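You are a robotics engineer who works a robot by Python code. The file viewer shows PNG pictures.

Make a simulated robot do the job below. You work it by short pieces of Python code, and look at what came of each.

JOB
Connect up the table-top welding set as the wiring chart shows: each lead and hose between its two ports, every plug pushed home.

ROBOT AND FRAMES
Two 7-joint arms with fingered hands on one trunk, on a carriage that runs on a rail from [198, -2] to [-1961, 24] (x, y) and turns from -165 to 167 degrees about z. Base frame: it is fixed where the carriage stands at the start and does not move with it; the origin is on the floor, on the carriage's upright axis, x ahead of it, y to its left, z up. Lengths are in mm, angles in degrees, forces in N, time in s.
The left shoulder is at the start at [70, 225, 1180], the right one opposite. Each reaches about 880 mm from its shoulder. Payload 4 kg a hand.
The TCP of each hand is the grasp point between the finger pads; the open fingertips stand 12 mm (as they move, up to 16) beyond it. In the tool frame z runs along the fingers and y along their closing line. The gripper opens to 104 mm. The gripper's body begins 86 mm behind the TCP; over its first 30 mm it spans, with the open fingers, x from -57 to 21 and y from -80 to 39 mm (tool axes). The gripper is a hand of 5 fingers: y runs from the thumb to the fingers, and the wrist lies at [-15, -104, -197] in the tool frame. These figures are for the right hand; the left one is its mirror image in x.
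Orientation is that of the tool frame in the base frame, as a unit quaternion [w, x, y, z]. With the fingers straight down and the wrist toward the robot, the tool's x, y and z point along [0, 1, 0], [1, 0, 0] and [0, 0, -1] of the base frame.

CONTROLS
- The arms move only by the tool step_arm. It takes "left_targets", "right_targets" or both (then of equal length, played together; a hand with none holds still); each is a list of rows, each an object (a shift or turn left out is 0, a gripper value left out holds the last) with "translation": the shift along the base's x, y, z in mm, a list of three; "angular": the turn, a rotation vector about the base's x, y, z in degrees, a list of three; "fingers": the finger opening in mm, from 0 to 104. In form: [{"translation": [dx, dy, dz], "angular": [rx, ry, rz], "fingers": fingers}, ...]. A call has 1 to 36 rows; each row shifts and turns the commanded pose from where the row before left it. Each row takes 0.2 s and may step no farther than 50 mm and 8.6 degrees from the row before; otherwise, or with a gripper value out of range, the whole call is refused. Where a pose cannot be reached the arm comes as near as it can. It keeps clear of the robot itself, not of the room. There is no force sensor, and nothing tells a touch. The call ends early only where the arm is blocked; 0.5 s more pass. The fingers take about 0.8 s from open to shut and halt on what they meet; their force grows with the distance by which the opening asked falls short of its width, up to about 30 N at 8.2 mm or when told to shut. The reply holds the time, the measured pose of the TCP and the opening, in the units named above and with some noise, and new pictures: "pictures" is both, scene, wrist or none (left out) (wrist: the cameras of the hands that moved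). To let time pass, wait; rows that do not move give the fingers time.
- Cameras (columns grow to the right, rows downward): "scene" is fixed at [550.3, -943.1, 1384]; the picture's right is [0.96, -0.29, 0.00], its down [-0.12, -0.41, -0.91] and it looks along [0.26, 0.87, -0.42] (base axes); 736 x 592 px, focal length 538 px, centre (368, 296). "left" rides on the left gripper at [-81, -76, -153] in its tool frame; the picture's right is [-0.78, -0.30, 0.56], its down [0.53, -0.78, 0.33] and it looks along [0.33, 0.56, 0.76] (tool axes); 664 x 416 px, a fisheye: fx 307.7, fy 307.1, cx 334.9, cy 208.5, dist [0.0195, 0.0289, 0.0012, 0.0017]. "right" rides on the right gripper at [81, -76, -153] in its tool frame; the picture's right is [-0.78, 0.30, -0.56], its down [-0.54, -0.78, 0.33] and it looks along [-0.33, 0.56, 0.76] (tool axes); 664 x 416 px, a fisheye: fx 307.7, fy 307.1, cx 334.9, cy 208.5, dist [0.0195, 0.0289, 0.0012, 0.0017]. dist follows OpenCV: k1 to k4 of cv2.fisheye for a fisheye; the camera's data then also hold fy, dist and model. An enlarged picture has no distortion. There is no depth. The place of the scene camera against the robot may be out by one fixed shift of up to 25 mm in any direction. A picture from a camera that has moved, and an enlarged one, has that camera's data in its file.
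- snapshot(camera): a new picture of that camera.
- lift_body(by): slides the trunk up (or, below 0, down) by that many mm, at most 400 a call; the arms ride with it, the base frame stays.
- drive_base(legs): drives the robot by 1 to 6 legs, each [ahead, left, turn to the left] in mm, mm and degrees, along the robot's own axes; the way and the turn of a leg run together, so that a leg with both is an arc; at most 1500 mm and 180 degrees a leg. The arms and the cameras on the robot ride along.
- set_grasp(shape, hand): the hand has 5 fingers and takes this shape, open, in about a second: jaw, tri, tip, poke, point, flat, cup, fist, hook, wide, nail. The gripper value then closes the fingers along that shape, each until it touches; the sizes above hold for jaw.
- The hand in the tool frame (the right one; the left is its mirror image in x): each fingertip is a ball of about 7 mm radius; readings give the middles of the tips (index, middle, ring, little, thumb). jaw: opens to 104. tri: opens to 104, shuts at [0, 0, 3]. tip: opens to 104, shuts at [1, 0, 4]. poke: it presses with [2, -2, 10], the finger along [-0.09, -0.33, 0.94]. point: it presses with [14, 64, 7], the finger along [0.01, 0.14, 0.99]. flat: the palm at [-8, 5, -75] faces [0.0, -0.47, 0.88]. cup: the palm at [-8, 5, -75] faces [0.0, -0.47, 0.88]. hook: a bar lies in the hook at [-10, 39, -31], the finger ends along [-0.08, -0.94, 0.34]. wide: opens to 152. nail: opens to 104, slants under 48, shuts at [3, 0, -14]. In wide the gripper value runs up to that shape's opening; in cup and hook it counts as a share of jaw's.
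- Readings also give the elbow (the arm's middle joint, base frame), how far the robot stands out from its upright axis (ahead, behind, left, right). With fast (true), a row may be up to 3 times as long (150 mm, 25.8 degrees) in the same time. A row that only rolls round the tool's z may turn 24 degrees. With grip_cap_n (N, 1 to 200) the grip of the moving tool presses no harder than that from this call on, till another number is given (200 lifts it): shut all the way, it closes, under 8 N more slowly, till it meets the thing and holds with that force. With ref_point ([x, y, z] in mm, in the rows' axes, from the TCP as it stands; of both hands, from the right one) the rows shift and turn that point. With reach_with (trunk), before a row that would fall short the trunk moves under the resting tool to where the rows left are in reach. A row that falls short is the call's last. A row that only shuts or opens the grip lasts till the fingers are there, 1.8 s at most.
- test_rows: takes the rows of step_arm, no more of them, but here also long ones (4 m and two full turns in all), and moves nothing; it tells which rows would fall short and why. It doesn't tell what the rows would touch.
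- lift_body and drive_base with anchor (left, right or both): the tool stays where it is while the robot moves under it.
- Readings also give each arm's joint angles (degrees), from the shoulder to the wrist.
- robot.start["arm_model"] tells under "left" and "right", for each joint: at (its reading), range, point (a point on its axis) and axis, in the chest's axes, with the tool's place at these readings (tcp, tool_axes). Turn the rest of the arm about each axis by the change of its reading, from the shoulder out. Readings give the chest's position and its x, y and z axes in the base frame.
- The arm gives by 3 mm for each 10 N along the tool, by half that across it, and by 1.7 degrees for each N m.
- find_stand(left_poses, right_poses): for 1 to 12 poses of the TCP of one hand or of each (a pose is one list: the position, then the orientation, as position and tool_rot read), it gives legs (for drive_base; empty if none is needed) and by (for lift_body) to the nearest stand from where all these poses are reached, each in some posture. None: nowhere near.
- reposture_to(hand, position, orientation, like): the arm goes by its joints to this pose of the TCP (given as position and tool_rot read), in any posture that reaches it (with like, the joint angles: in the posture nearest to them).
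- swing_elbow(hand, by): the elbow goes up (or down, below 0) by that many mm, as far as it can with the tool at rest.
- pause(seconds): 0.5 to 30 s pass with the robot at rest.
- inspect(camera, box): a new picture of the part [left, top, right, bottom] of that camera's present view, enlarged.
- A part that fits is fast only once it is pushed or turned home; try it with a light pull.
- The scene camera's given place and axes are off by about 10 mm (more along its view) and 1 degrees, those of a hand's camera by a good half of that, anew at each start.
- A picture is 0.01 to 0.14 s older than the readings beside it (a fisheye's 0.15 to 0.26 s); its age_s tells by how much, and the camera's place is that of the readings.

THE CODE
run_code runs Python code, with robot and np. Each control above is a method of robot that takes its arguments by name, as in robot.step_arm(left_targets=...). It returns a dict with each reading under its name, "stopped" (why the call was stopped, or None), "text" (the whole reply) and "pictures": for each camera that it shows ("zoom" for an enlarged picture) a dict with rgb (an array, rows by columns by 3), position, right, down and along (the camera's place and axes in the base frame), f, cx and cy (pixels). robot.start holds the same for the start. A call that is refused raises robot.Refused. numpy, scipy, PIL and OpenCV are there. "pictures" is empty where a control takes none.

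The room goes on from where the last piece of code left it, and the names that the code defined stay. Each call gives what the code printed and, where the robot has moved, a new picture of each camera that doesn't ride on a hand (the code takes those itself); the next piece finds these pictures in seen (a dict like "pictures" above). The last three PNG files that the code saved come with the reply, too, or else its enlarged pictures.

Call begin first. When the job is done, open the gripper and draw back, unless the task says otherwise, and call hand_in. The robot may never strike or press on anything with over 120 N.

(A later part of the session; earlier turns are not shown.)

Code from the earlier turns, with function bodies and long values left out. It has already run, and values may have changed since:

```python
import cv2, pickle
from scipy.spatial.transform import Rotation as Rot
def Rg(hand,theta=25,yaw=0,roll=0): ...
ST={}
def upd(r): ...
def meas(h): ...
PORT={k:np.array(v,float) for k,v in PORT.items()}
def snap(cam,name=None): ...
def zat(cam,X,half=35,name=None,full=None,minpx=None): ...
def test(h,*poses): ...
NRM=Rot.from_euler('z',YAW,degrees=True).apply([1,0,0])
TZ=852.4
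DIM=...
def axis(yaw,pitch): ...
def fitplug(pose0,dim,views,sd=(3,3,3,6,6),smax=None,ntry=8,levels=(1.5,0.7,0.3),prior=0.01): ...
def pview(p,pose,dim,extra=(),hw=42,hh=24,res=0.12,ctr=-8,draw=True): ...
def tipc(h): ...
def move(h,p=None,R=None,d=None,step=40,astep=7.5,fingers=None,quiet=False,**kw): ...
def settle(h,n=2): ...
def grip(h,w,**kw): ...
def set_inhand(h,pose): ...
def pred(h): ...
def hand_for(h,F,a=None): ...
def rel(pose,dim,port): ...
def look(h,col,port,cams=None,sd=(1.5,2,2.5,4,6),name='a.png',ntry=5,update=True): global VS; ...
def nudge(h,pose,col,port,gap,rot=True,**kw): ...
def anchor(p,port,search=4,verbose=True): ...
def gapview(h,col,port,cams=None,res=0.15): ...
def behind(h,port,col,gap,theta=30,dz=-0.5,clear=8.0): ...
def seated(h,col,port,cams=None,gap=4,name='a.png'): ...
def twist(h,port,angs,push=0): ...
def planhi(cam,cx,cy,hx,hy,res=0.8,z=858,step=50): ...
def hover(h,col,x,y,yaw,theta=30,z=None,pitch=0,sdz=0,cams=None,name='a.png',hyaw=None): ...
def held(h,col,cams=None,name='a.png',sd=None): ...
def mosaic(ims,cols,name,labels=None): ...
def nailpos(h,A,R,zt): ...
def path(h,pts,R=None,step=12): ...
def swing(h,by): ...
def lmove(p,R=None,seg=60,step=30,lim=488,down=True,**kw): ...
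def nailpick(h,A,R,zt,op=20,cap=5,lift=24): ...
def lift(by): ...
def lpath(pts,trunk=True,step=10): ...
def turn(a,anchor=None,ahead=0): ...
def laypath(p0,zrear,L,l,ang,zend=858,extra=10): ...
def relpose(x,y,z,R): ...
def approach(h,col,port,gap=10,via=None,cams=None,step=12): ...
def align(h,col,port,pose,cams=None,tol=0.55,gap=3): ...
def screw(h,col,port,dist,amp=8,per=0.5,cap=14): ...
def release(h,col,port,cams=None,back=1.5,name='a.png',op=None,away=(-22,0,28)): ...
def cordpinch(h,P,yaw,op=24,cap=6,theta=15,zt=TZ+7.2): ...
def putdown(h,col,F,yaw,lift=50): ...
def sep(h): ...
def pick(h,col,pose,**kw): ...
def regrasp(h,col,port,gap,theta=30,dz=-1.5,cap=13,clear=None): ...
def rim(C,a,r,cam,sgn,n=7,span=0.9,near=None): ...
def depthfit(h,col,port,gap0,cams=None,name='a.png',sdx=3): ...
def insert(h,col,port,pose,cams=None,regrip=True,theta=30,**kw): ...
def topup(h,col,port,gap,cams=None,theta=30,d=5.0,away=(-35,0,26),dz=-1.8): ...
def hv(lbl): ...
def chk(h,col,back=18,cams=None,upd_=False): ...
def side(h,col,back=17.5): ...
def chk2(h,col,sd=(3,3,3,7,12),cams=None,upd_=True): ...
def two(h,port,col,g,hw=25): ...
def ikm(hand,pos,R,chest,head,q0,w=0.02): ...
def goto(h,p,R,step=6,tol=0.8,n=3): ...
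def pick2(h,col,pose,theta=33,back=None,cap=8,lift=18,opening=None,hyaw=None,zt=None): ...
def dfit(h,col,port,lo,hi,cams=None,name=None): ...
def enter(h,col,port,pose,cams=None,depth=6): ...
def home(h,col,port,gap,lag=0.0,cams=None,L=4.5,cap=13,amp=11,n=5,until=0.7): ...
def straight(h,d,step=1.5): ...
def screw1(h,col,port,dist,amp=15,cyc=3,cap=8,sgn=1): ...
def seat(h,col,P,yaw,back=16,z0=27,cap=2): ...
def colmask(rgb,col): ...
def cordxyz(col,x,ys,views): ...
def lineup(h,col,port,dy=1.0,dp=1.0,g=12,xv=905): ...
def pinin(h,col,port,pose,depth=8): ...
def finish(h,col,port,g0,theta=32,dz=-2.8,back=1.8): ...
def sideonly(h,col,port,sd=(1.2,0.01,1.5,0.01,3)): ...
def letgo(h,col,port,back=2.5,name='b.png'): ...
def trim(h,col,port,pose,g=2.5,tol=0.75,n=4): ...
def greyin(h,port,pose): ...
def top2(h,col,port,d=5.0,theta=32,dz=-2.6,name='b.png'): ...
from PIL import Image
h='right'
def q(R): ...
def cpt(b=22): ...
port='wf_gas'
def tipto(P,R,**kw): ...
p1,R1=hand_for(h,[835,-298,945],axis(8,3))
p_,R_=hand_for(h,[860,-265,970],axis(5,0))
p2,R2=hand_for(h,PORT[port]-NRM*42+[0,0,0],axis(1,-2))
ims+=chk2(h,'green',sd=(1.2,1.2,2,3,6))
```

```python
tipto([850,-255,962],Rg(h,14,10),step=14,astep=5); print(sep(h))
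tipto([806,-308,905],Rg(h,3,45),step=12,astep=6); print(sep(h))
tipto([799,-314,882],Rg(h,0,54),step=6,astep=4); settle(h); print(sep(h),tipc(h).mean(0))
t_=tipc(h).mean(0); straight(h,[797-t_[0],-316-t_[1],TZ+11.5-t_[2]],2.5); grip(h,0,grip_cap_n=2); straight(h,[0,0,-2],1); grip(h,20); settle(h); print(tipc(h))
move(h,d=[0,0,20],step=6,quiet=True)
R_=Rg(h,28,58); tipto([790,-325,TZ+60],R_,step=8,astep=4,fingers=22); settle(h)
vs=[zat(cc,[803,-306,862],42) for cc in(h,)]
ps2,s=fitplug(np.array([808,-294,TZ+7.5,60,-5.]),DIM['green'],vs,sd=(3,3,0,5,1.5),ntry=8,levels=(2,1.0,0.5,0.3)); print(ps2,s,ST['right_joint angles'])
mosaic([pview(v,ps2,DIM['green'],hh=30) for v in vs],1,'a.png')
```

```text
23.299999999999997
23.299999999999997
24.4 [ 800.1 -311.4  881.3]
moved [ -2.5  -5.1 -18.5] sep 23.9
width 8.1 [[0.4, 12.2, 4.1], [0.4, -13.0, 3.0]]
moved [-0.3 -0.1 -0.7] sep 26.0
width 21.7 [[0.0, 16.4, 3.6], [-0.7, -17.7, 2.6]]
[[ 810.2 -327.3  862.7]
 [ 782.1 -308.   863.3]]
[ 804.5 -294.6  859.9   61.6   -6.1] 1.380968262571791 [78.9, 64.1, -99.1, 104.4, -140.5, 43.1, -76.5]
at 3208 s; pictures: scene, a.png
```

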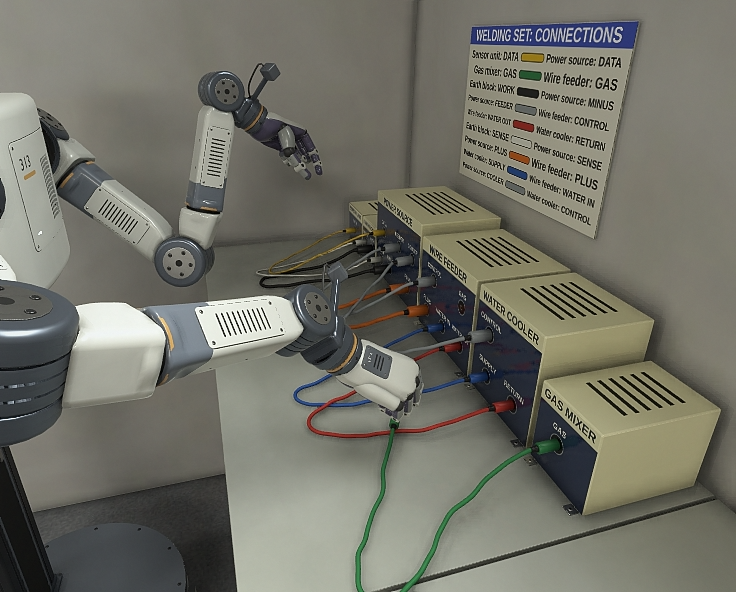

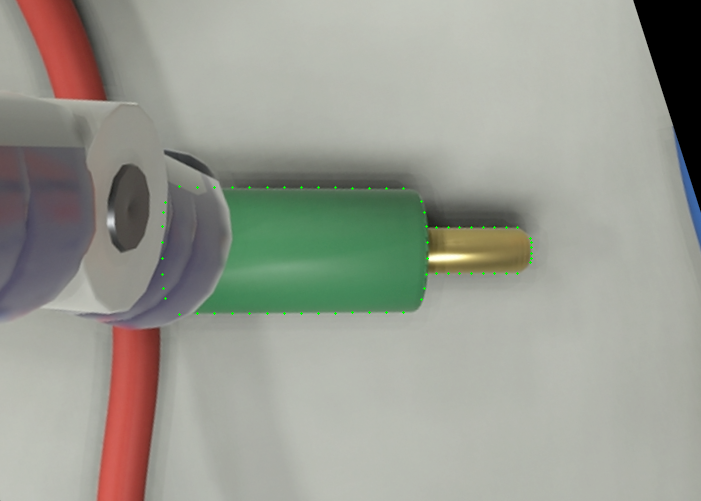

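```python
move(h,[780,-380,980],Rg(h,0,0),step=20,astep=6,quiet=True); settle(h)
ims=[]
for shp in ('nail','tri'):
    upd(robot.set_grasp(shape=shp,hand=h))
    for w in (24,15,10):
        grip(h,w,grip_cap_n=8); print(shp,w,ST['right_fingertips'])
    p_,R_=meas(h)
    v=zat('scene',p_+[0,0,45],80); ims.append(cv2.resize(v['rgb'],(600,600)))
    v=zat(h,p_,50); ims.append(cv2.resize(v['rgb'],(600,600)))
mosaic(ims,2,'a.png')
```

```text
width 24.3 [[1.5, 19.1, -13.6], [1.9, -20.2, -15.0]]
nail 24 [[1.5, 19.1, -13.6], [-8.6, -4.2, -46.7], [-24.9, -7.1, -54.8], [-36.0, -9.4, -61.6], [1.9, -20.2, -15.0]]
width 15.7 [[3.9, 13.7, -14.6], [1.8, -15.3, -14.6]]
nail 15 [[3.9, 13.7, -14.6], [-8.6, -4.2, -46.7], [-24.9, -7.1, -54.8], [-35.8, -8.1, -62.1], [1.8, -15.3, -14.6]]
width 11.3 [[3.3, 11.9, -14.7], [2.3, -12.9, -15.3]]
nail 10 [[3.3, 11.9, -14.7], [-8.3, -3.7, -46.6], [-24.7, -7.6, -56.0], [-35.8, -8.1, -62.1], [2.3, -12.9, -15.3]]
width 23.8 [[9.1, 17.9, 4.2], [0.1, -18.0, 2.2]]
tri 24 [[9.1, 17.9, 4.2], [-9.0, 18.1, 2.5], [-24.7, -7.6, -56.0], [-35.8, -8.1, -62.1], [0.1, -18.0, 2.2]]
width 15.0 [[8.2, 12.4, 4.2], [-0.3, -13.6, 2.0]]
tri 15 [[8.2, 12.4, 4.2], [-9.5, 14.0, 3.8], [-24.7, -7.6, -56.0], [-37.0, -8.3, -61.6], [-0.3, -13.6, 2.0]]
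width 11.8 [[7.7, 10.8, 3.4], [1.5, -8.2, 1.2]]
tri 10 [[7.7, 10.8, 3.4], [-8.3, 9.3, 2.8], [-25.3, -7.5, -56.5], [-36.1, -7.9, -62.5], [1.5, -8.2, 1.2]]
at 3223 s; pictures: scene, a.png
```

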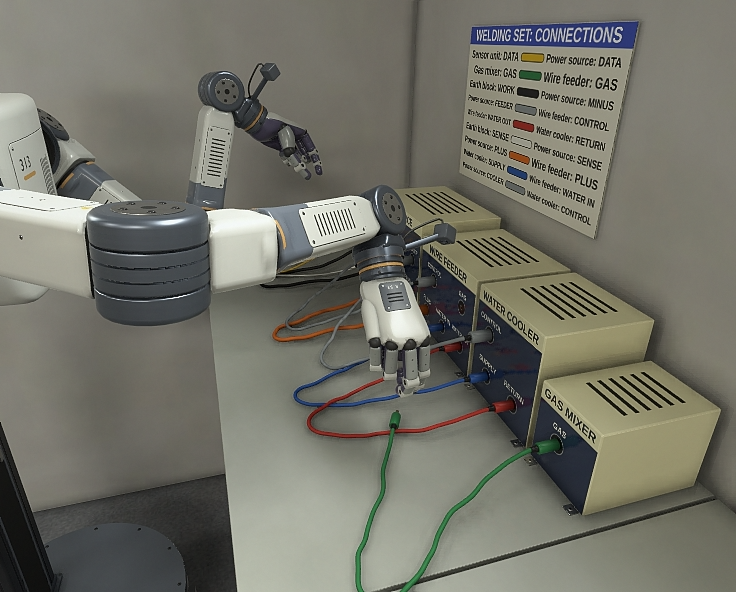

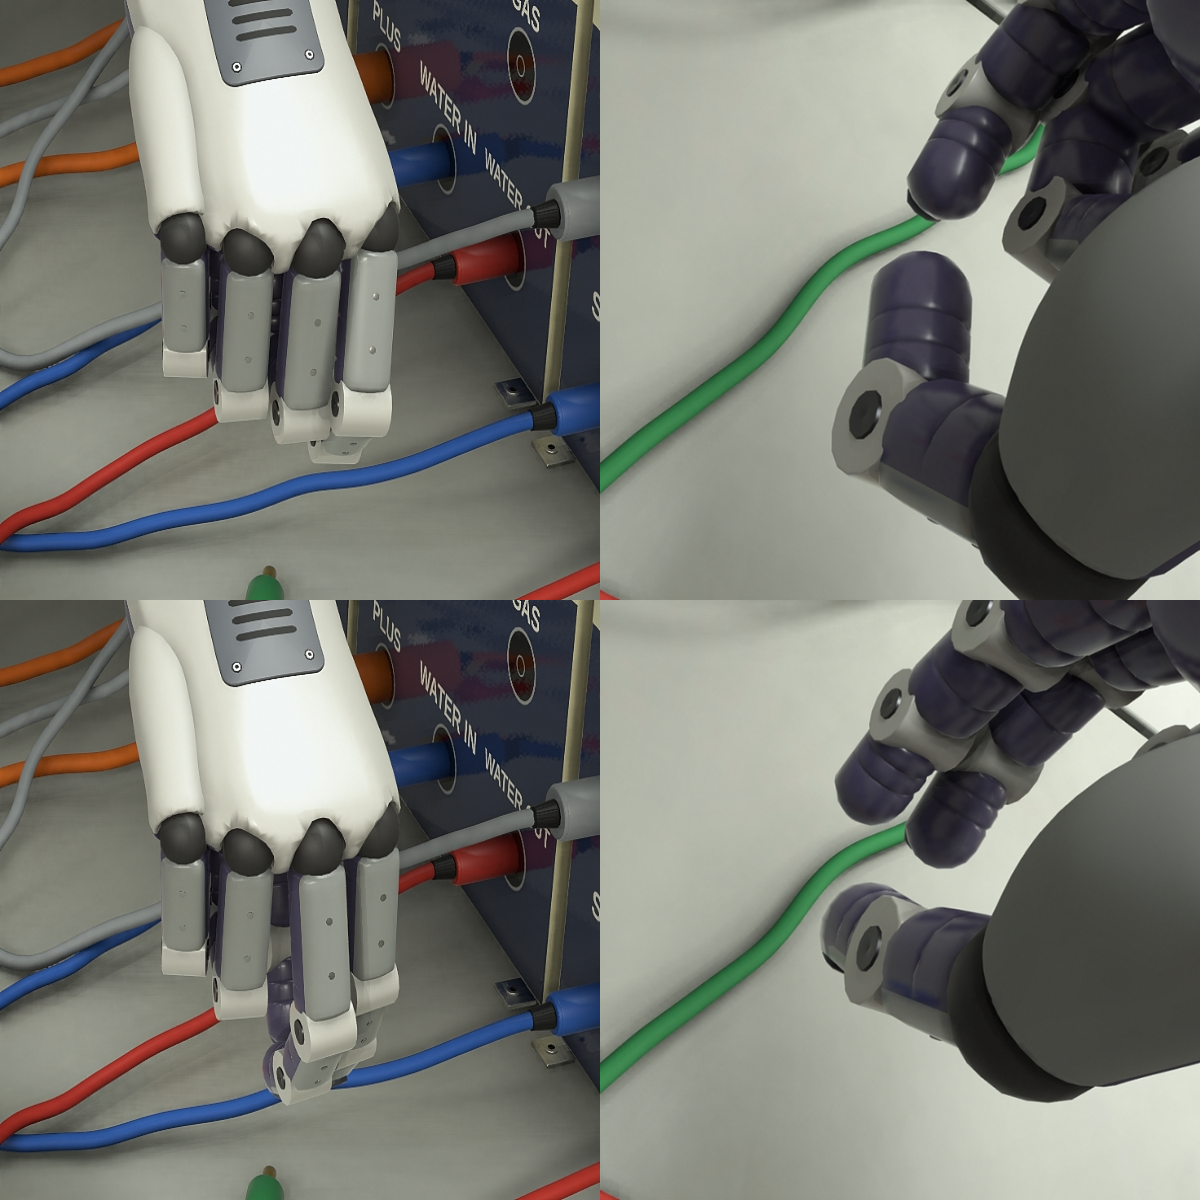

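```python
TT=np.array([[8.4,12.6,4.0],[-9.0,13.0,3.0],[0.3,-13.0,2.1]])
for roll in (-5,0,5): print(roll,np.round(Rg(h,10,61,roll).apply(TT),1).tolist())
```

```text
-5 [[15.5, 1.7, -1.4], [7.6, -13.8, -3.4], [-10.9, 6.8, -3.1]]
0 [[15.4, 1.7, -2.5], [7.3, -13.6, -4.5], [-11.1, 6.9, -2.0]]
5 [[15.1, 1.9, -3.6], [6.9, -13.4, -5.6], [-11.2, 6.9, -0.9]]
at 3223 s; pictures: none, as the robot has not moved
```

```python
pose=ps2; R_=Rg(h,9,pose[3],-4); G=pose[:3]-axis(*pose[3:5])*15.3
print(test(h,(G+[0,0,40],R_),(G+[0,0,2],R_)))
tipto([G[0],G[1],TZ+70],R_,step=15,astep=6,fingers=22); tipto([G[0],G[1],TZ+32],R_,step=10); settle(h)
vs=[zat(cc,G,42) for cc in(h,)]
ps2,s=fitplug(pose,DIM['green'],vs,sd=(1.5,1.5,0,3,1.0),ntry=6,levels=(1.0,0.5,0.3)); print(ps2,s,ST['right_joint angles'])
mosaic([pview(v,ps2,DIM['green'],hh=30) for v in vs],1,'a.png')
```

```text
every row is in reach
[ 804.7 -294.7  859.9   61.6   -5.7] 1.1578480541114178 [81.8, 52.5, -104.4, 100.9, -144.2, 59.1, -81.6]
at 3228 s; pictures: scene, a.png
```

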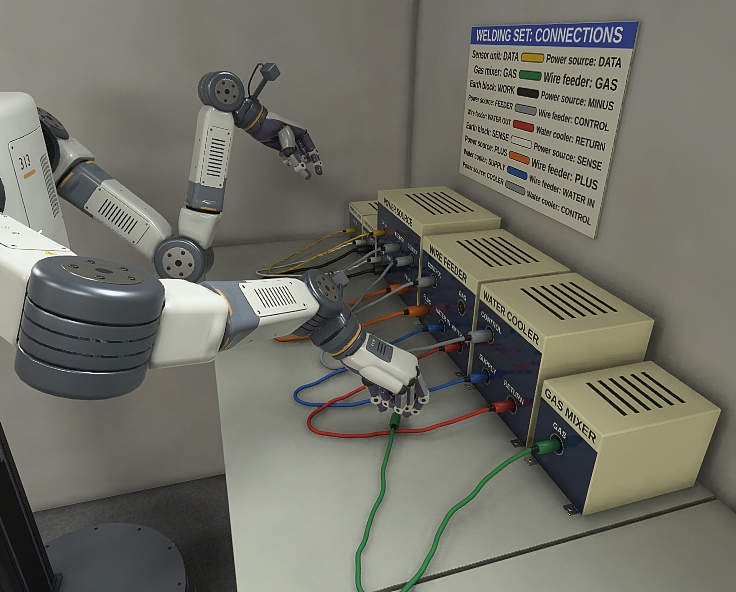

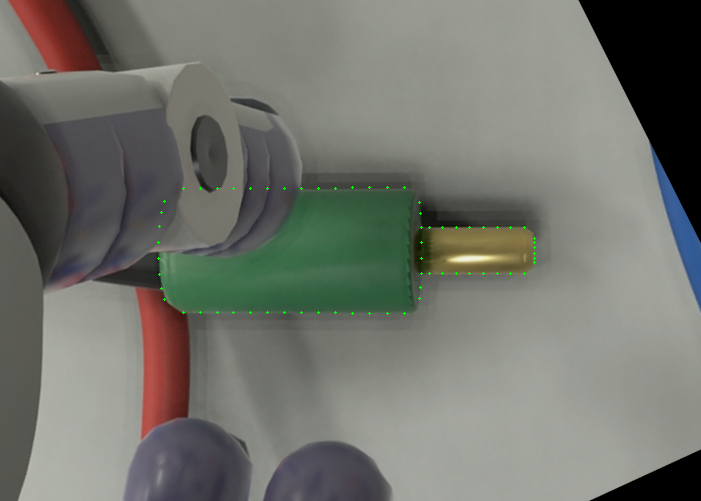

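```python
pose=ps2; G=pose[:3]-axis(*pose[3:5])*15.0; G[2]=TZ+6.0; pg=G-R_.apply([0,0,3.2])
goto(h,pg+[0,0,7],R_,step=6); move(h,d=[0,0,-7],step=3,quiet=True); print('err',settle(h,3)[0]-pg)
def tips3(h):
    p,R=meas(h); f=np.array(ST[h+'_fingertips']); return p+R.apply(f[[0,1,4]])
print(tips3(h)-[0,0,TZ])
grip(h,18); grip(h,0,grip_cap_n=8); settle(h,3); set_inhand(h,pose); print(tips3(h)-[0,0,TZ],ST['right_fingertips'])
v=zat(h,G,42); ims=[pview(v,pose,DIM['green'],hh=30)]
straight(h,[0,0,26],4); ims+=chk2(h,'green',sd=(2,2,1.5,4,5),cams=[h]); mosaic(ims,2,'a.png')
```

```text
err [-1.3 -0.5  2.9]
[[ 816.1 -309.3   10.4]
 [ 808.1 -324.7    8.2]
 [ 779.5 -298.7    8.5]]
width 18.0 [[7.0, 14.1, 3.8], [0.6, -13.3, 2.4]]
width 16.4 [[8.0, 13.7, 2.4], [0.6, -13.3, 2.4]]
[[ 812.7 -308.     8.2]
 [ 804.2 -322.3    5.9]
 [ 786.6 -302.4    7.8]] [[8.1, 13.2, 3.9], [-8.7, 12.5, 3.4], [-24.8, -3.8, -64.6], [-37.8, -6.0, -69.9], [0.7, -12.3, 1.3]]
moved [ 1.7  0.5 26.4] sep 25.1
fit [ 806.1 -294.2  885.3   62.9   -0.9] moved in hand [-0.3  0.  -1.   1.1  4.6] sep 25.1 1.21
at 3244 s; pictures: scene, a.png
```

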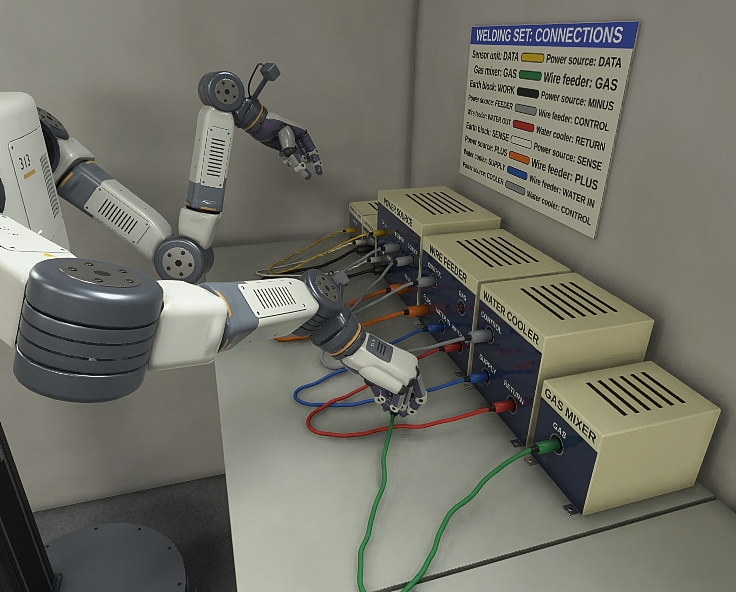

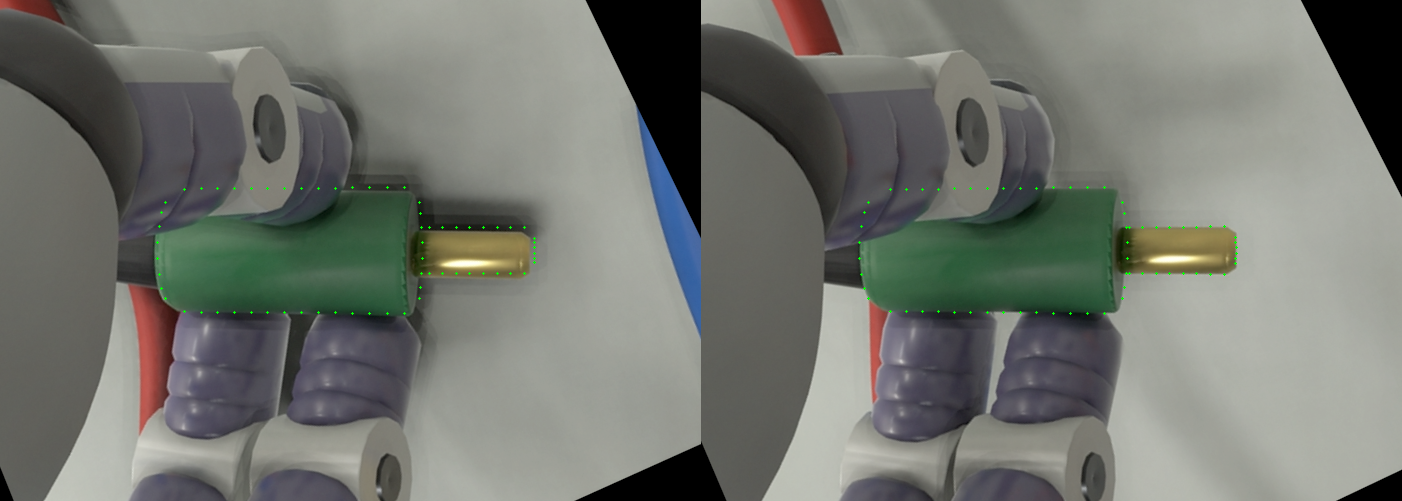

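```python
set_inhand(h,np.r_[pred(h)[:2],pred(h)[2]+0.8,pred(h)[3],-4.0])
straight(h,[0,0,6],3); C=cpt(15); aa=axis(10,0)
p1,R1=hand_for(h,C+[4,-4,4]+aa*15,aa); move(h,p1,R1,step=4,astep=3,quiet=True); print(sep(h),ST['right_joint angles'])
ims=chk2(h,'green',sd=(2,2,2.5,4,6)); print(ST['t'],tips3(h),cpt(15))
p1,R1=hand_for(h,[835,-298,945],axis(8,0)); move(h,p1,R1,step=8,astep=3,quiet=True)
ims+=chk2(h,'green',sd=(1.5,1.5,2,4,6)); print(ST['t'],tips3(h),cpt(15),meas(h)[1].apply([0,0,1])); mosaic(ims,2,'a.png')
```

```text
moved [-1.2 -0.4  4.7] sep 25.1
26.299999999999997 [78.4, 36.8, -96.9, 89.7, -136.8, 97.7, -40.6]
fit [ 816.6 -308.4  896.4   12.8    4.2] moved in hand [-0.9  1.2  1.   2.8  4.7] sep 26.3 0.81
3250.6 [[ 811.3 -323.8  895.6]
 [ 795.8 -326.7  892.2]
 [ 800.7 -298.8  894.6]] [ 802.  -311.8  895.4]
fit [ 836.  -299.1  946.9    7.6    3.2] moved in hand [ 1.6 -0.5  1.3 -0.3  2.9] sep 25.5 0.88
3252.8 [[ 827.8 -313.5  945.4]
 [ 811.9 -315.   943.1]
 [ 820.2 -288.5  943.1]] [ 821.2 -301.1  946.1] [ 0.2 -0.1 -1. ]
at 3253 s; pictures: scene, a.png
```

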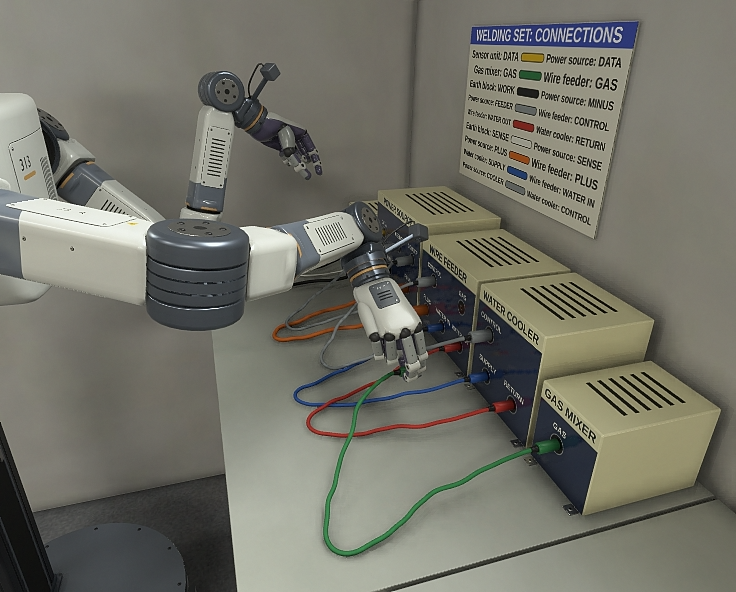

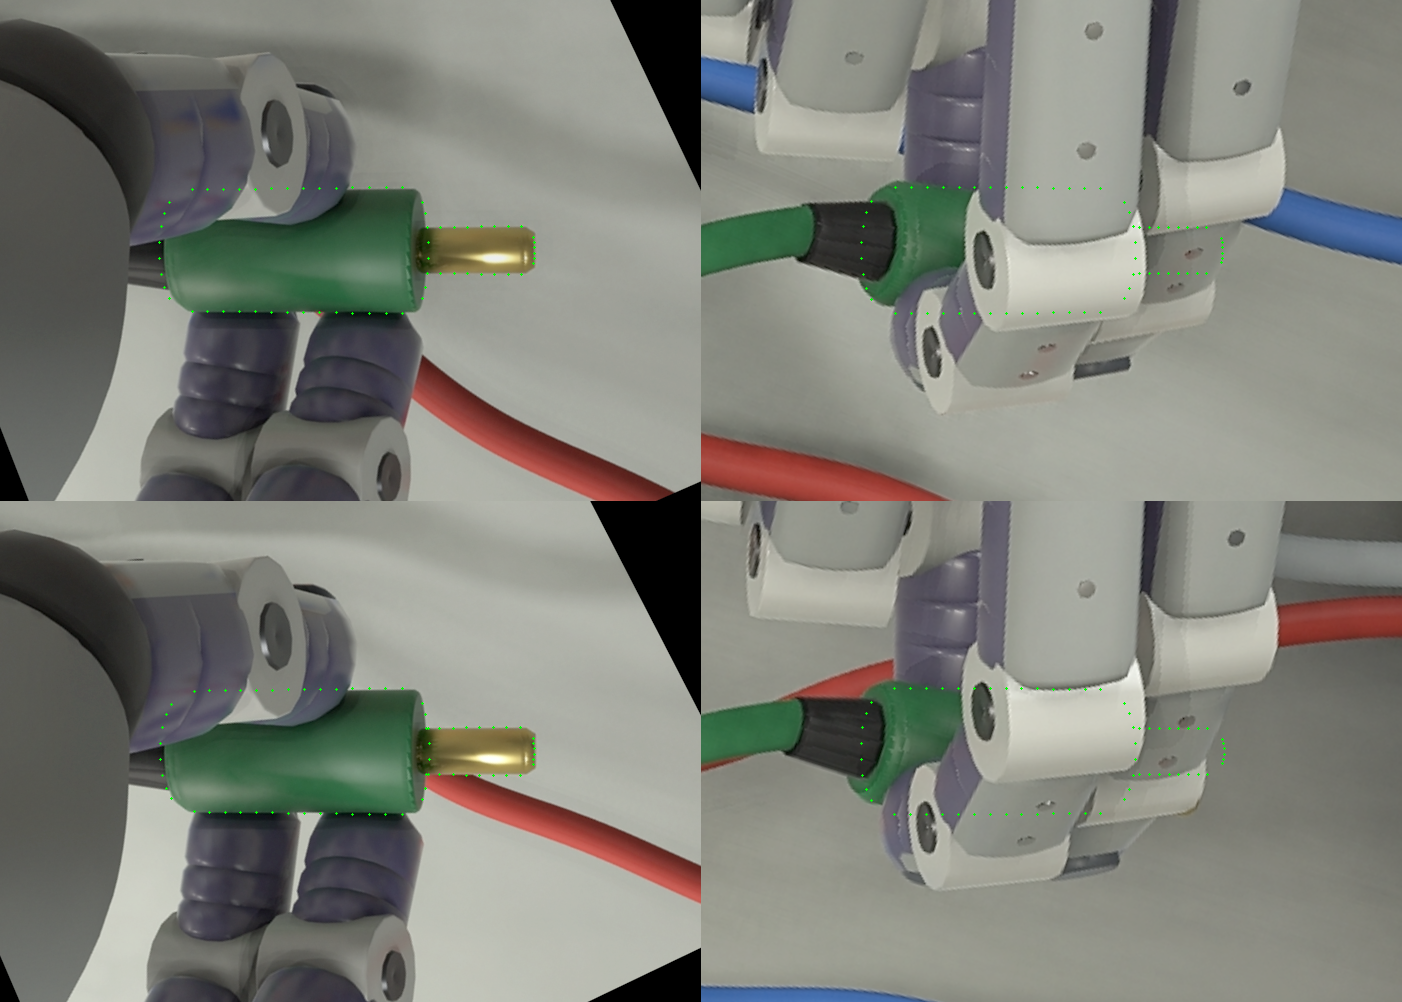

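```python
chest=np.array(ST['chest position']); head=ST['robot x, y, heading'][2]; ql=np.array(ST['left_joint angles']); print(ql,meas('left')[0],ST['left_elbow'])
Tg=np.array([952,-181,972.]); res=[]
for Cc in ([820,130,1150],[860,150,1130],[800,180,1180],[880,200,1150]):
    Cc=np.array(Cc,float); zt=(Tg-Cc)/np.linalg.norm(Tg-Cc)
    for rr in range(-180,180,30):
        yv=np.cross([0,0,1.],zt); yv/=np.linalg.norm(yv); xv=np.cross(yv,zt)
        Rl=Rot.from_matrix(np.c_[xv,yv,zt])*Rot.from_euler('z',rr,degrees=True)
        P=Cc-Rl.apply([-81,-76,-153])
        if P[0]>905 or P[2]<1030: continue
        e_,q_,m_=ikm('left',P,Rl,chest,head,ql)
        if e_<1 and m_>5: res.append((Cc,rr,P,Rl,q_)); print(len(res)-1,Cc,rr,np.round(P),np.round(q_),round(m_),'rot',round(np.degrees((Rl*meas('left')[1].inv()).magnitude())))
```

```text
[  45.   -16.3    0.   121.6  -28.6 -114.8   43.7] [ 777.7  137.3 1150.2] [513.8, 110.1, 997.8]
0 [ 820.  130. 1150.] 150 [ 869.  -51. 1174.] [  70.   11.  -29.   52.  113.  -83. -115.] 32 rot 167
1 [ 860.  150. 1130.] 150 [ 885.  -34. 1164.] [  79.    6.  -28.   25.  117.  -97. -131.] 18 rot 171
2 [ 800.  180. 1180.] 120 [ 901.   22. 1202.] [ 65.  13. -14.  55. 109. -77. -89.] 36 rot 138
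3 [ 800.  180. 1180.] 150 [ 849.   -1. 1204.] [  69.   17.  -27.   60.  116.  -85. -109.] 30 rot 167
4 [ 880.  200. 1150.] -120 [ 798.   54. 1063.] [ 97.  39. -98.  79. 130. -75. 158.] 14 rot 102
at 3253 s; pictures: none, as the robot has not moved
```

```python
cr=np.array([-0.78,-0.30,0.56]); cd=np.array([0.53,-0.78,0.33]); ca=np.array([0.33,0.56,0.76]); cand=[]
for th in (30,45,60,75):
  for yw in (-50,-65,-80,-95):
    Rl=Rg('left',th,yw)
    for P in ([880,120,1090],[880,60,1070],[860,180,1100],[900,200,1110],[900,140,1100],[930,160,1120]):
        P=np.array(P,float); Cc=P+Rl.apply([-81,-76,-153]); d_=Rl.inv().apply(Tg-Cc); dist=np.linalg.norm(d_); d_/=dist
        x_,y_,z_=d_@cr,d_@cd,d_@ca; an=np.arccos(z_); rr_=np.hypot(x_,y_); u=335+308*an*x_/rr_; v_=208+308*an*y_/rr_
        w=Cc-Tg; az=np.degrees(np.arctan2(w[1],w[0])); el=np.degrees(np.arcsin(w[2]/dist))
        if 390<u<620 and 30<v_<385 and az<122 and el<45:
            e_,q_,m_=ikm('left',P,Rl,chest,head,ql)
            if e_<1: cand.append((P,Rl)); print(len(cand)-1,th,yw,P,'cam',np.round(Cc),'uv',round(u),round(v_),'az',round(az),'el',round(el),'d',round(dist),np.round(q_),round(m_))
```

```text
0 241 az 106 el 43 d 474 [ 78.  40. -59.  78.  66. -66.  56.] 49
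9 30 -95 [ 880.  120. 1090.] cam [ 805.  133. 1263.] uv 524 162 az 115 el 40 d 453 [ 76.  44. -62.  85.  76. -61.  46.] 54
10 30 -95 [ 880.   60. 1070.] cam [ 805.   73. 1243.] uv 500 165 az 120 el 43 d 399 [ 71.  35. -58.  85.  66. -63.  52.] 52
11 30 -95 [ 860.  180. 1100.] cam [ 785.  193. 1273.] uv 537 146 az 114 el 36 d 508 [ 76.  52. -61.  89.  83. -61.  41.] 54
12 30 -95 [ 900.  200. 1110.] cam [ 825.  213. 1283.] uv 559 165 az 108 el 37 d 518 [ 78.  48. -61.  77.  86. -63.  32.] 52
13 30 -95 [ 900.  140. 1100.] cam [ 825.  153. 1273.] uv 539 172 az 111 el 40 d 467 [ 76.  42. -58.  79.  78. -63.  40.] 52
14 30 -95 [ 930.  160. 1120.] cam [ 855.  173. 1293.] uv 555 192 az 105 el 41 d 488 [ 77.  38. -53.  69.  78. -67.  32.] 48
15 45 -50 [ 880.  120. 1090.] cam [ 789.  110. 1255.] uv 563 347 az 119 el 40 d 438 [ 57.  36. -45. 106.  26. -80. 105.] 35
16 45 -50 [ 860.  180. 1100.] cam [ 769.  170. 1265.] uv 585 346 az 118 el 37 d 493 [ 58.  49. -46. 111.  35. -75. 106.] 33
17 45 -50 [ 900.  200. 1110.] cam [ 809.  190. 1275.] uv 588 377 az 111 el 37 d 500 [ 64.  49. -50. 101.  39. -70. 102.] 43
18 45 -50 [ 900.  140. 1100.] cam [ 809.  130. 1265.] uv 567 367 az 115 el 41 d 451 [ 60.  39. -46. 101.  30. -77. 103.] 38
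19 45 -65 [ 880.  120. 1090.] cam [ 790.  134. 1255.] uv 549 291 az 117 el 39 d 454 [ 55.  40. -41. 102.  40. -69.  87.] 42
20 45 -65 [ 860.  180. 1100.] cam [ 770.  194. 1265.] uv 568 285 az 116 el 35 d 510 [ 57.  53. -44. 106.  50. -62.  88.] 38
21 45 -65 [ 900.  200. 1110.] cam [ 810.  214. 1275.] uv 577 312 az 110 el 36 d 518 [ 62.  51. -46.  96.  55. -60.  80.] 48
22 45 -65 [ 900.  140. 1100.] cam [ 810.  154. 1265.] uv 556 308 az 113 el 39 d 468 [ 56.  39. -38.  97.  43. -68.  82.] 47
23 45 -65 [ 930.  160. 1120.] cam [ 840.  174. 1285.] uv 559 333 az 108 el 40 d 487 [ 61.  38. -38.  89.  47. -67.  76.] 48
24 45 -80 [ 880.  120. 1090.] cam [ 796.  157. 1255.] uv 523 241 az 115 el 37 d 468 [ 55.  40. -37.  95.  58. -63.  64.] 49
25 45 -80 [ 880.   60. 1070.] cam [ 796.   97. 1235.] uv 501 236 az 119 el 40 d 413 [ 56.  34. -43.  95.  50. -61.  71.] 49
26 45 -80 [ 860.  180. 1100.] cam [ 776.  217. 1265.] uv 539 232 az 114 el 34 d 525 [ 55.  51. -38.  98.  68. -59.  62.] 46
27 45 -80 [ 900.  200. 1110.] cam [ 816.  237. 1275.] uv 553 255 az 108 el 35 d 534 [ 61.  48. -40.  86.  72. -59.  53.] 56
28 45 -80 [ 900.  140. 1100.] cam [ 816.  177. 1265.] uv 533 256 az 111 el 37 d 482 [ 61.  43. -43.  89.  64. -59.  62.] 55
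29 45 -80 [ 930.  160. 1120.] cam [ 846.  197. 1285.] uv 541 278 az 106 el 39 d 502 [ 65.  40. -41.  80.  67. -61.  54.] 54
30 45 -95 [ 880.  120. 1090.] cam [ 809.  177. 1255.] uv 488 200 az 112 el 36 d 479 [ 63.  43. -47.  84.  82. -57.  42.] 58
31 45 -95 [ 880.   60. 1070.] cam [ 809.  117. 1235.] uv 468 199 az 116 el 39 d 423 [ 59.  34. -42.  85.  70. -59.  47.] 56
32 45 -95 [ 860.  180. 1100.] cam [ 789.  237. 1265.] uv 500 188 az 111 el 33 d 536 [ 59.  49. -39.  87.  87. -61.  36.] 54
33 45 -95 [ 900.  200. 1110.] cam [ 829.  257. 1275.] uv 518 207 az 106 el 34 d 547 [ 65.  45. -41.  74.  89. -64.  28.] 51
34 45 -95 [ 900.  140. 1100.] cam [ 829.  197. 1265.] uv 500 211 az 108 el 36 d 494 [ 63.  39. -40.  78.  81. -63.  36.] 52
35 45 -95 [ 930.  160. 1120.] cam [ 859.  217. 1285.] uv 512 231 az 103 el 37 d 515 [ 68.  36. -40.  67.  84. -65.  29.] 50
36 60 -50 [ 880.  120. 1090.] cam [ 763.  142. 1237.] uv 512 374 az 120 el 35 d 458 [ 37.  25. -22. 110.  14. -71.  96.] 34
37 60 -50 [ 860.  180. 1100.] cam [ 743.  202. 1247.] uv 531 374 az 119 el 32 d 515 [ 34.  35. -18. 114.  24. -69.  96.] 30
38 60 -65 [ 880.  120. 1090.] cam [ 772.  171. 1237.] uv 500 321 az 117 el 34 d 476 [ 41.  36. -27. 104.  38. -57.  86.] 40
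39 60 -65 [ 880.   60. 1070.] cam [ 772.  111. 1217.] uv 482 308 az 122 el 35 d 421 [ 40.  27. -29. 103.  28. -59.  89.] 41
40 60 -65 [ 860.  180. 1100.] cam [ 752.  231. 1247.] uv 516 318 az 116 el 31 d 534 [ 37.  45. -22. 107.  47. -55.  83.] 37
41 60 -65 [ 900.  200. 1110.] cam [ 792.  251. 1257.] uv 523 344 az 110 el 32 d 542 [ 43.  43. -23.  97.  52. -54.  75.] 47
42 60 -65 [ 900.  140. 1100.] cam [ 792.  191. 1247.] uv 506 338 az 113 el 34 d 489 [ 44.  37. -27.  99.  42. -55.  83.] 45
43 60 -65 [ 930.  160. 1120.] cam [ 822.  211. 1267.] uv 507 362 az 108 el 35 d 507 [ 51.  38. -29.  92.  48. -54.  78.] 52
44 60 -80 [ 880.  120. 1090.] cam [ 789.  197. 1237.] uv 478 274 az 113 el 33 d 490 [ 45.  38. -27.  95.  63. -52.  62.] 49
45 60 -80 [ 880.   60. 1070.] cam [ 789.  137. 1217.] uv 461 265 az 117 el 34 d 433 [ 45.  32. -32.  95.  54. -51.  68.] 49
46 60 -80 [ 860.  180. 1100.] cam [ 769.  257. 1247.] uv 492 267 az 113 el 30 d 549 [ 41.  46. -22.  97.  73. -53.  56.] 47
47 60 -80 [ 900.  200. 1110.] cam [ 809.  277. 1257.] uv 503 290 az 107 el 31 d 558 [ 47.  42. -21.  86.  76. -56.  48.] 58
48 60 -80 [ 900.  140. 1100.] cam [ 809.  217. 1247.] uv 486 288 az 110 el 33 d 505 [ 48.  38. -26.  89.  67. -53.  56.] 55
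49 60 -80 [ 930.  160. 1120.] cam [ 839.  237. 1267.] uv 491 310 az 105 el 34 d 524 [ 52.  35. -23.  80.  70. -57.  49.] 58
50 60 -95 [ 880.  120. 1090.] cam [ 812.  218. 1237.] uv 449 232 az 109 el 32 d 499 [ 50.  37. -28.  82.  86. -58.  36.] 57
51 60 -95 [ 880.   60. 1070.] cam [ 812.  158. 1217.] uv 433 228 az 112 el 34 d 441 [ 50.  32. -32.  83.  79. -53.  41.] 55
52 60 -95 [ 860.  180. 1100.] cam [ 792.  278. 1247.] uv 459 222 az 109 el 29 d 558 [ 47.  43. -22.  84.  92. -62.  32.] 53
53 60 -95 [ 900.  200. 1110.] cam [ 832.  298. 1257.] uv 473 243 az 104 el 30 d 570 [ 55.  39. -24.  70.  93. -65.  25.] 50
54 60 -95 [ 900.  140. 1100.] cam [ 832.  238. 1247.] uv 459 244 az 106 el 32 d 515 [ 54.  36. -27.  75.  88. -60.  31.] 55
55 60 -95 [ 930.  160. 1120.] cam [ 862.  258. 1267.] uv 467 264 az 102 el 33 d 536 [ 60.  33. -27.  64.  89. -64.  26.] 51
56 75 -65 [ 880.  120. 1090.] cam [ 758.  203. 1208.] uv 450 348 az 117 el 29 d 491 [ 30.  27. -14. 104.  39. -46.  80.] 40
57 75 -65 [ 880.   60. 1070.] cam [ 758.  143. 1188.] uv 437 333 az 121 el 30 d 435 [ 30.  22. -21. 103.  28. -44.  86.] 41
58 75 -65 [ 860.  180. 1100.] cam [ 738.  263. 1218.] uv 464 347 az 116 el 27 d 551 [ 25.  34.  -7. 107.  50. -46.  75.] 37
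59 75 -65 [ 900.  200. 1110.] cam [ 778.  283. 1228.] uv 469 372 az 111 el 27 d 558 [ 33.  37. -11.  97.  56. -43.  70.] 47
60 75 -65 [ 900.  140. 1100.] cam [ 778.  223. 1218.] uv 454 364 az 113 el 29 d 504 [ 33.  29. -14.  99.  44. -45.  77.] 45
61 75 -80 [ 880.  120. 1090.] cam [ 783.  232. 1208.] uv 432 301 az 112 el 28 d 504 [ 35.  33. -17.  93.  71. -44.  54.] 51
62 75 -80 [ 880.   60. 1070.] cam [ 783.  172. 1188.] uv 419 291 az 116 el 29 d 447 [ 37.  31. -27.  94.  63. -37.  63.] 50
63 75 -80 [ 860.  180. 1100.] cam [ 763.  292. 1218.] uv 443 297 az 112 el 26 d 565 [ 31.  37.  -8.  95.  79. -49.  49.] 49
64 75 -80 [ 900.  200. 1110.] cam [ 803.  312. 1228.] uv 451 320 az 107 el 26 d 575 [ 38.  34.  -8.  84.  81. -53.  42.] 57
65 75 -80 [ 900.  140. 1100.] cam [ 803.  252. 1218.] uv 438 316 az 109 el 28 d 519 [ 39.  32. -15.  88.  75. -47.  49.] 55
66 75 -80 [ 930.  160. 1120.] cam [ 833.  272. 1238.] uv 440 338 az 105 el 30 d 538 [ 45.  31. -14.  79.  78. -50.  44.] 54
67 75 -95 [ 880.  120. 1090.] cam [ 815.  253. 1208.] uv 407 258 az 107 el 27 d 512 [ 42.  28. -13.  79.  90. -59.  30.] 51
68 75 -95 [ 880.   60. 1070.] cam [ 815.  193. 1188.] uv 395 252 az 110 el 28 d 453 [ 41.  24. -19.  80.  86. -53.  33.] 47
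69 75 -95 [ 860.  180. 1100.] cam [ 795.  313. 1218.] uv 415 251 az 108 el 25 d 574 [ 39.  33.  -8.  80.  95. -64.  29.] 51
70 75 -95 [ 900.  200. 1110.] cam [ 835.  333. 1228.] uv 427 272 az 103 el 26 d 586 [ 48.  32.  -9.  67.  96. -67.  23.] 48
71 75 -95 [ 900.  140. 1100.] cam [ 835.  273. 1218.] uv 414 271 az 104 el 28 d 529 [ 46.  28. -12.  72.  91. -62.  27.] 51
72 75 -95 [ 930.  160. 1120.] cam [ 865.  293. 1238.] uv 419 292 az 100 el 29 d 550 [ 54.  27. -13.  61.  93. -65.  23.] 50
at 3253 s; pictures: none, as the robot has not moved
```

```python
Rl=Rg('left',72,-95); Pl=np.array([885,85,1078.]); Rm=Rg('left',55,-50)
tt=test('left',([800,140,1130],Rm),([850,110,1110],Rl),(Pl,Rl)); print(tt)
if 'every row' in tt:
    move('left',[800,140,1130],Rm,step=25,astep=7,quiet=True); move('left',[850,110,1110],Rl,step=25,astep=7,quiet=True); move('left',Pl,Rl,step=15,quiet=True); settle('left')
    print(ST['left_joint angles'],ST['left_elbow'],sep(h))
    Image.fromarray(snap('left')['rgb']).resize((1328,832)).save('b.png')
    ims=chk2(h,'green',sd=(1.5,1.5,2.5,3,8),cams=[h,'left']); mosaic(ims,2,'a.png'); print(tips3(h),cpt(15))
```

```text
every row is in reach
[40.9, 11.8, 1.9, 78.9, 68.9, -71.5, 28.2] [512.7, 276.3, 981.8] 26.7
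fit [ 835.7 -300.9  944.6    6.2    1.5] moved in hand [-0.2 -1.6 -2.2 -1.4 -1.6] sep 26.7 1.06
[[ 827.7 -313.7  945.3]
 [ 811.  -315.1  942.9]
 [ 819.3 -287.4  944. ]] [ 820.8 -302.5  944.2]
at 3259 s; pictures: scene, b.png, a.png
```

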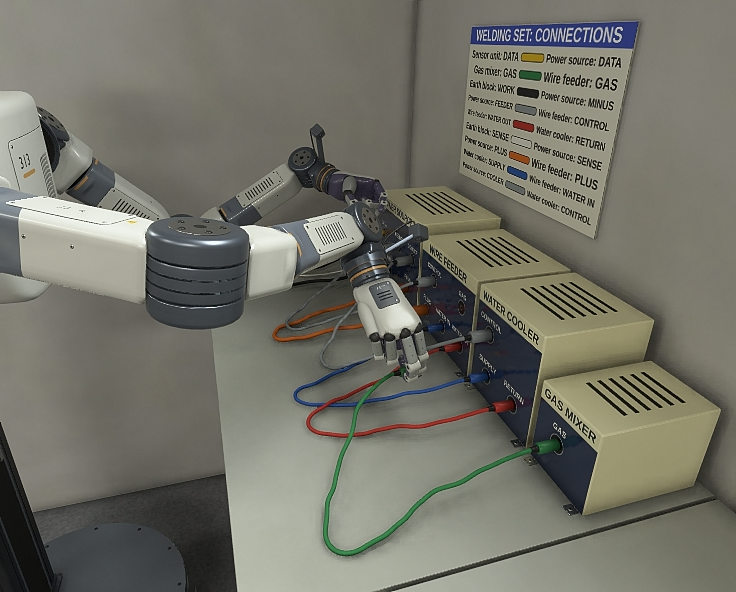

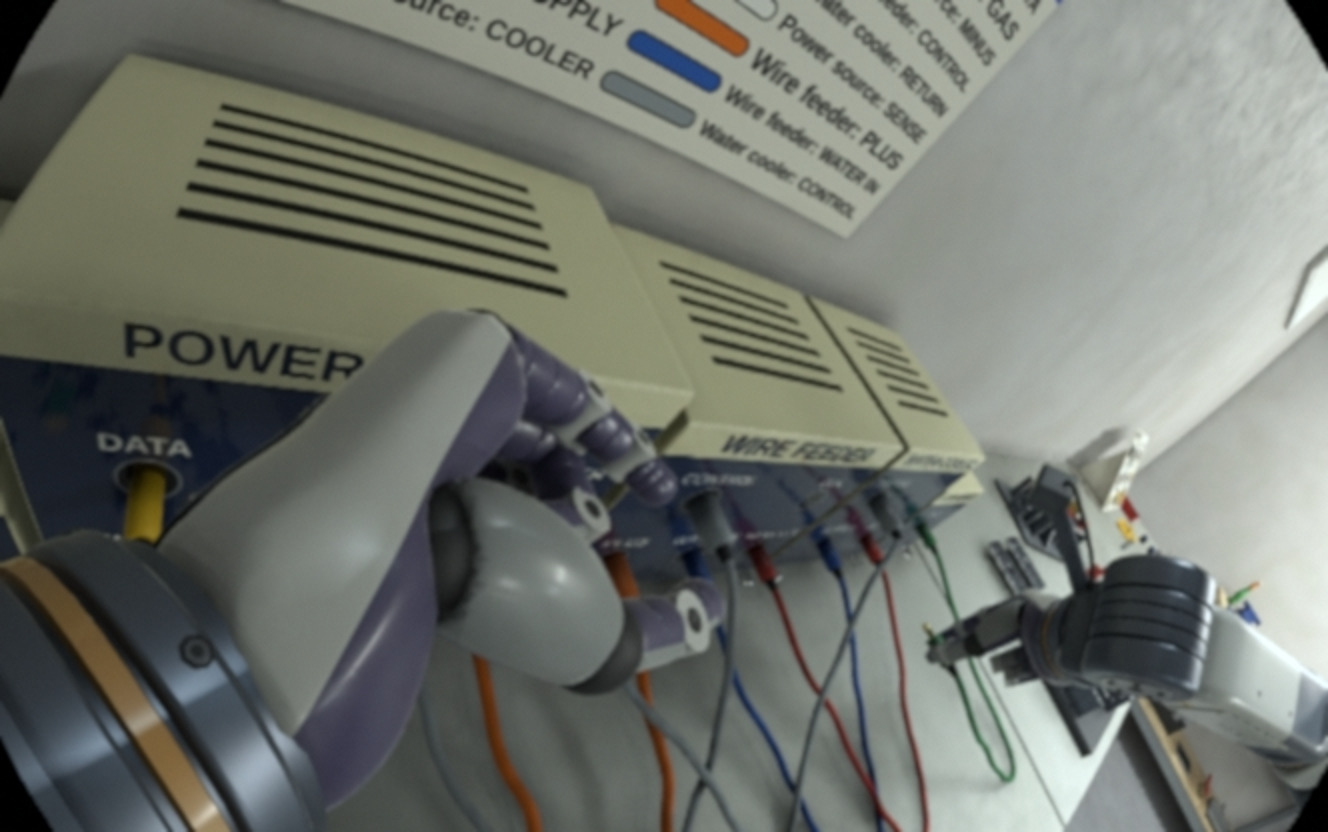

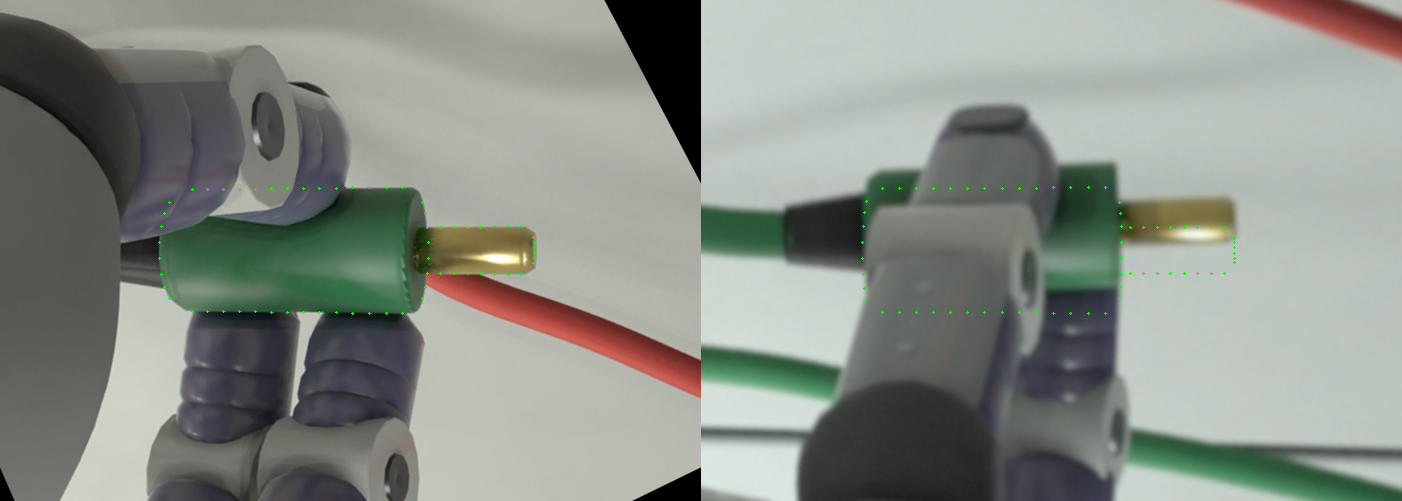

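```python
c=pred(h); set_inhand(h,np.r_[c[:2],c[2]-0.3,c[3],-1.0])
p_,R_=hand_for(h,[860,-265,970],axis(5,0)); p2,R2=hand_for(h,PORT[port]-NRM*42,axis(0,0)); print(test(h,(p_,R_),(p2,R2),(p2+[38,0,0],R2)),R2.apply([0,0,1]))
move(h,p_,R_,step=9,astep=3,quiet=True); move(h,p2,R2,step=9,astep=3,quiet=True); settle(h,3); print(sep(h),ST['right_joint angles'])
pose=look(h,'green',port,cams=[h,'left'],sd=(2,2,2.5,3,5),ntry=8); print(ST['t'])
```

```text
right hand would fall short: row 3 (row 3: the arm is stretched; short by 16.0 mm and 0.0 degrees; no clear posture reaches the last pose from here; it does with the tool turned by [20.0, -22.0, 5.0] degrees about the base axes; with reach_with the robot looks for a place from which the rows are in reach) [ 0.2 -0.1 -1. ]
26.7 [86.4, -0.9, -96.5, 37.0, -125.7, 101.6, -50.9]
ring weak right 0.13
ring left [-3.3 -0.7] 0.68; pred [-28.   -0.2  -0.8   0.8   0.2] seen [gap,left,up,yaw,pitch] [-28.3  -0.8  -0.1  -2.3   2. ] score 1.03
3265.1
at 3266 s; pictures: scene, a.png
```

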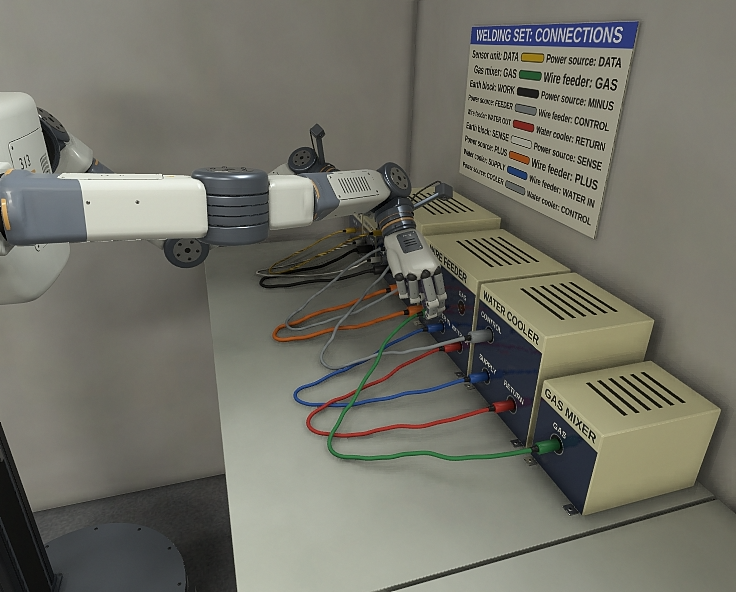

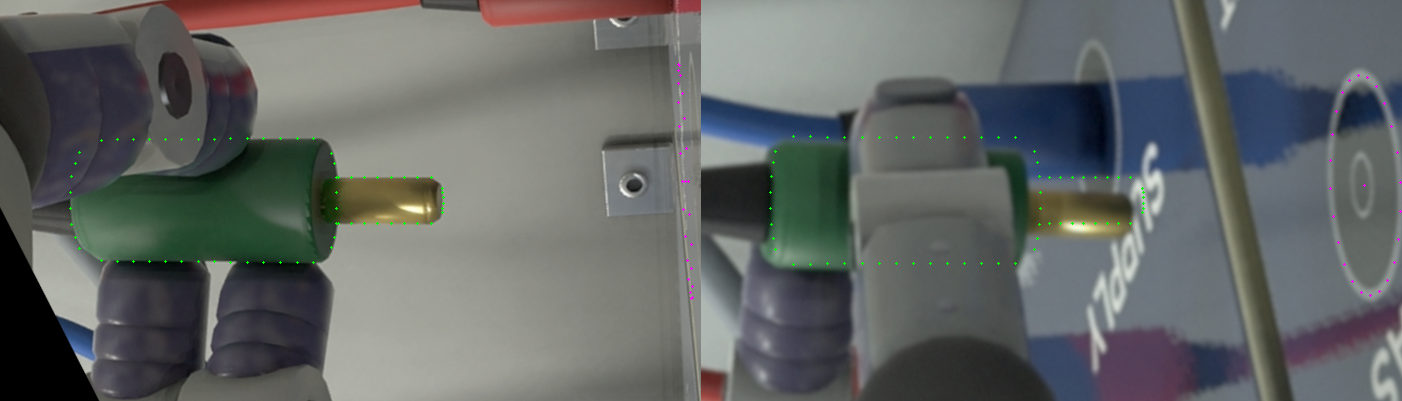

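```python
turn(11,anchor='both'); settle(h,3); print(sep(h),ST['right_joint angles'],ST['left_joint angles'])
p_,R_=meas(h); print(test(h,(p_+[42,0,0],R_)))
c=pred(h); set_inhand(h,np.r_[c[:2],c[2]+0.8,c[3],c[4]+1.5])
pose=look(h,'green',port,cams=[h,'left','scene'],sd=(2,2,2.5,3,4),ntry=8); print(ST['t'])
```

```text
base [191.6, 0.3, 8.3] L [ 885.5   89.1 1077.9] [500.0, 273.8, 1011.2] R [ 907.8 -177.2  974.4] [627.5, -272.4, 1198.9]
25.7 [87.0, 20.9, -96.2, 59.0, -123.3, 107.6, -41.0] [49.3, 1.3, -6.0, 65.2, 68.9, -69.3, 22.2]
every row is in reach
ring weak right 0.11
ring left [-1.3 -0.4] 0.67; ring scene [-0.1 -0. ] 0.97; pred [-27.7   2.5   1.6  -2.3   3.7] seen [gap,left,up,yaw,pitch] [-27.4   4.5   2.6   0.1   9.7] score 0.82
3270.0
at 3271 s; pictures: scene, a.png
```

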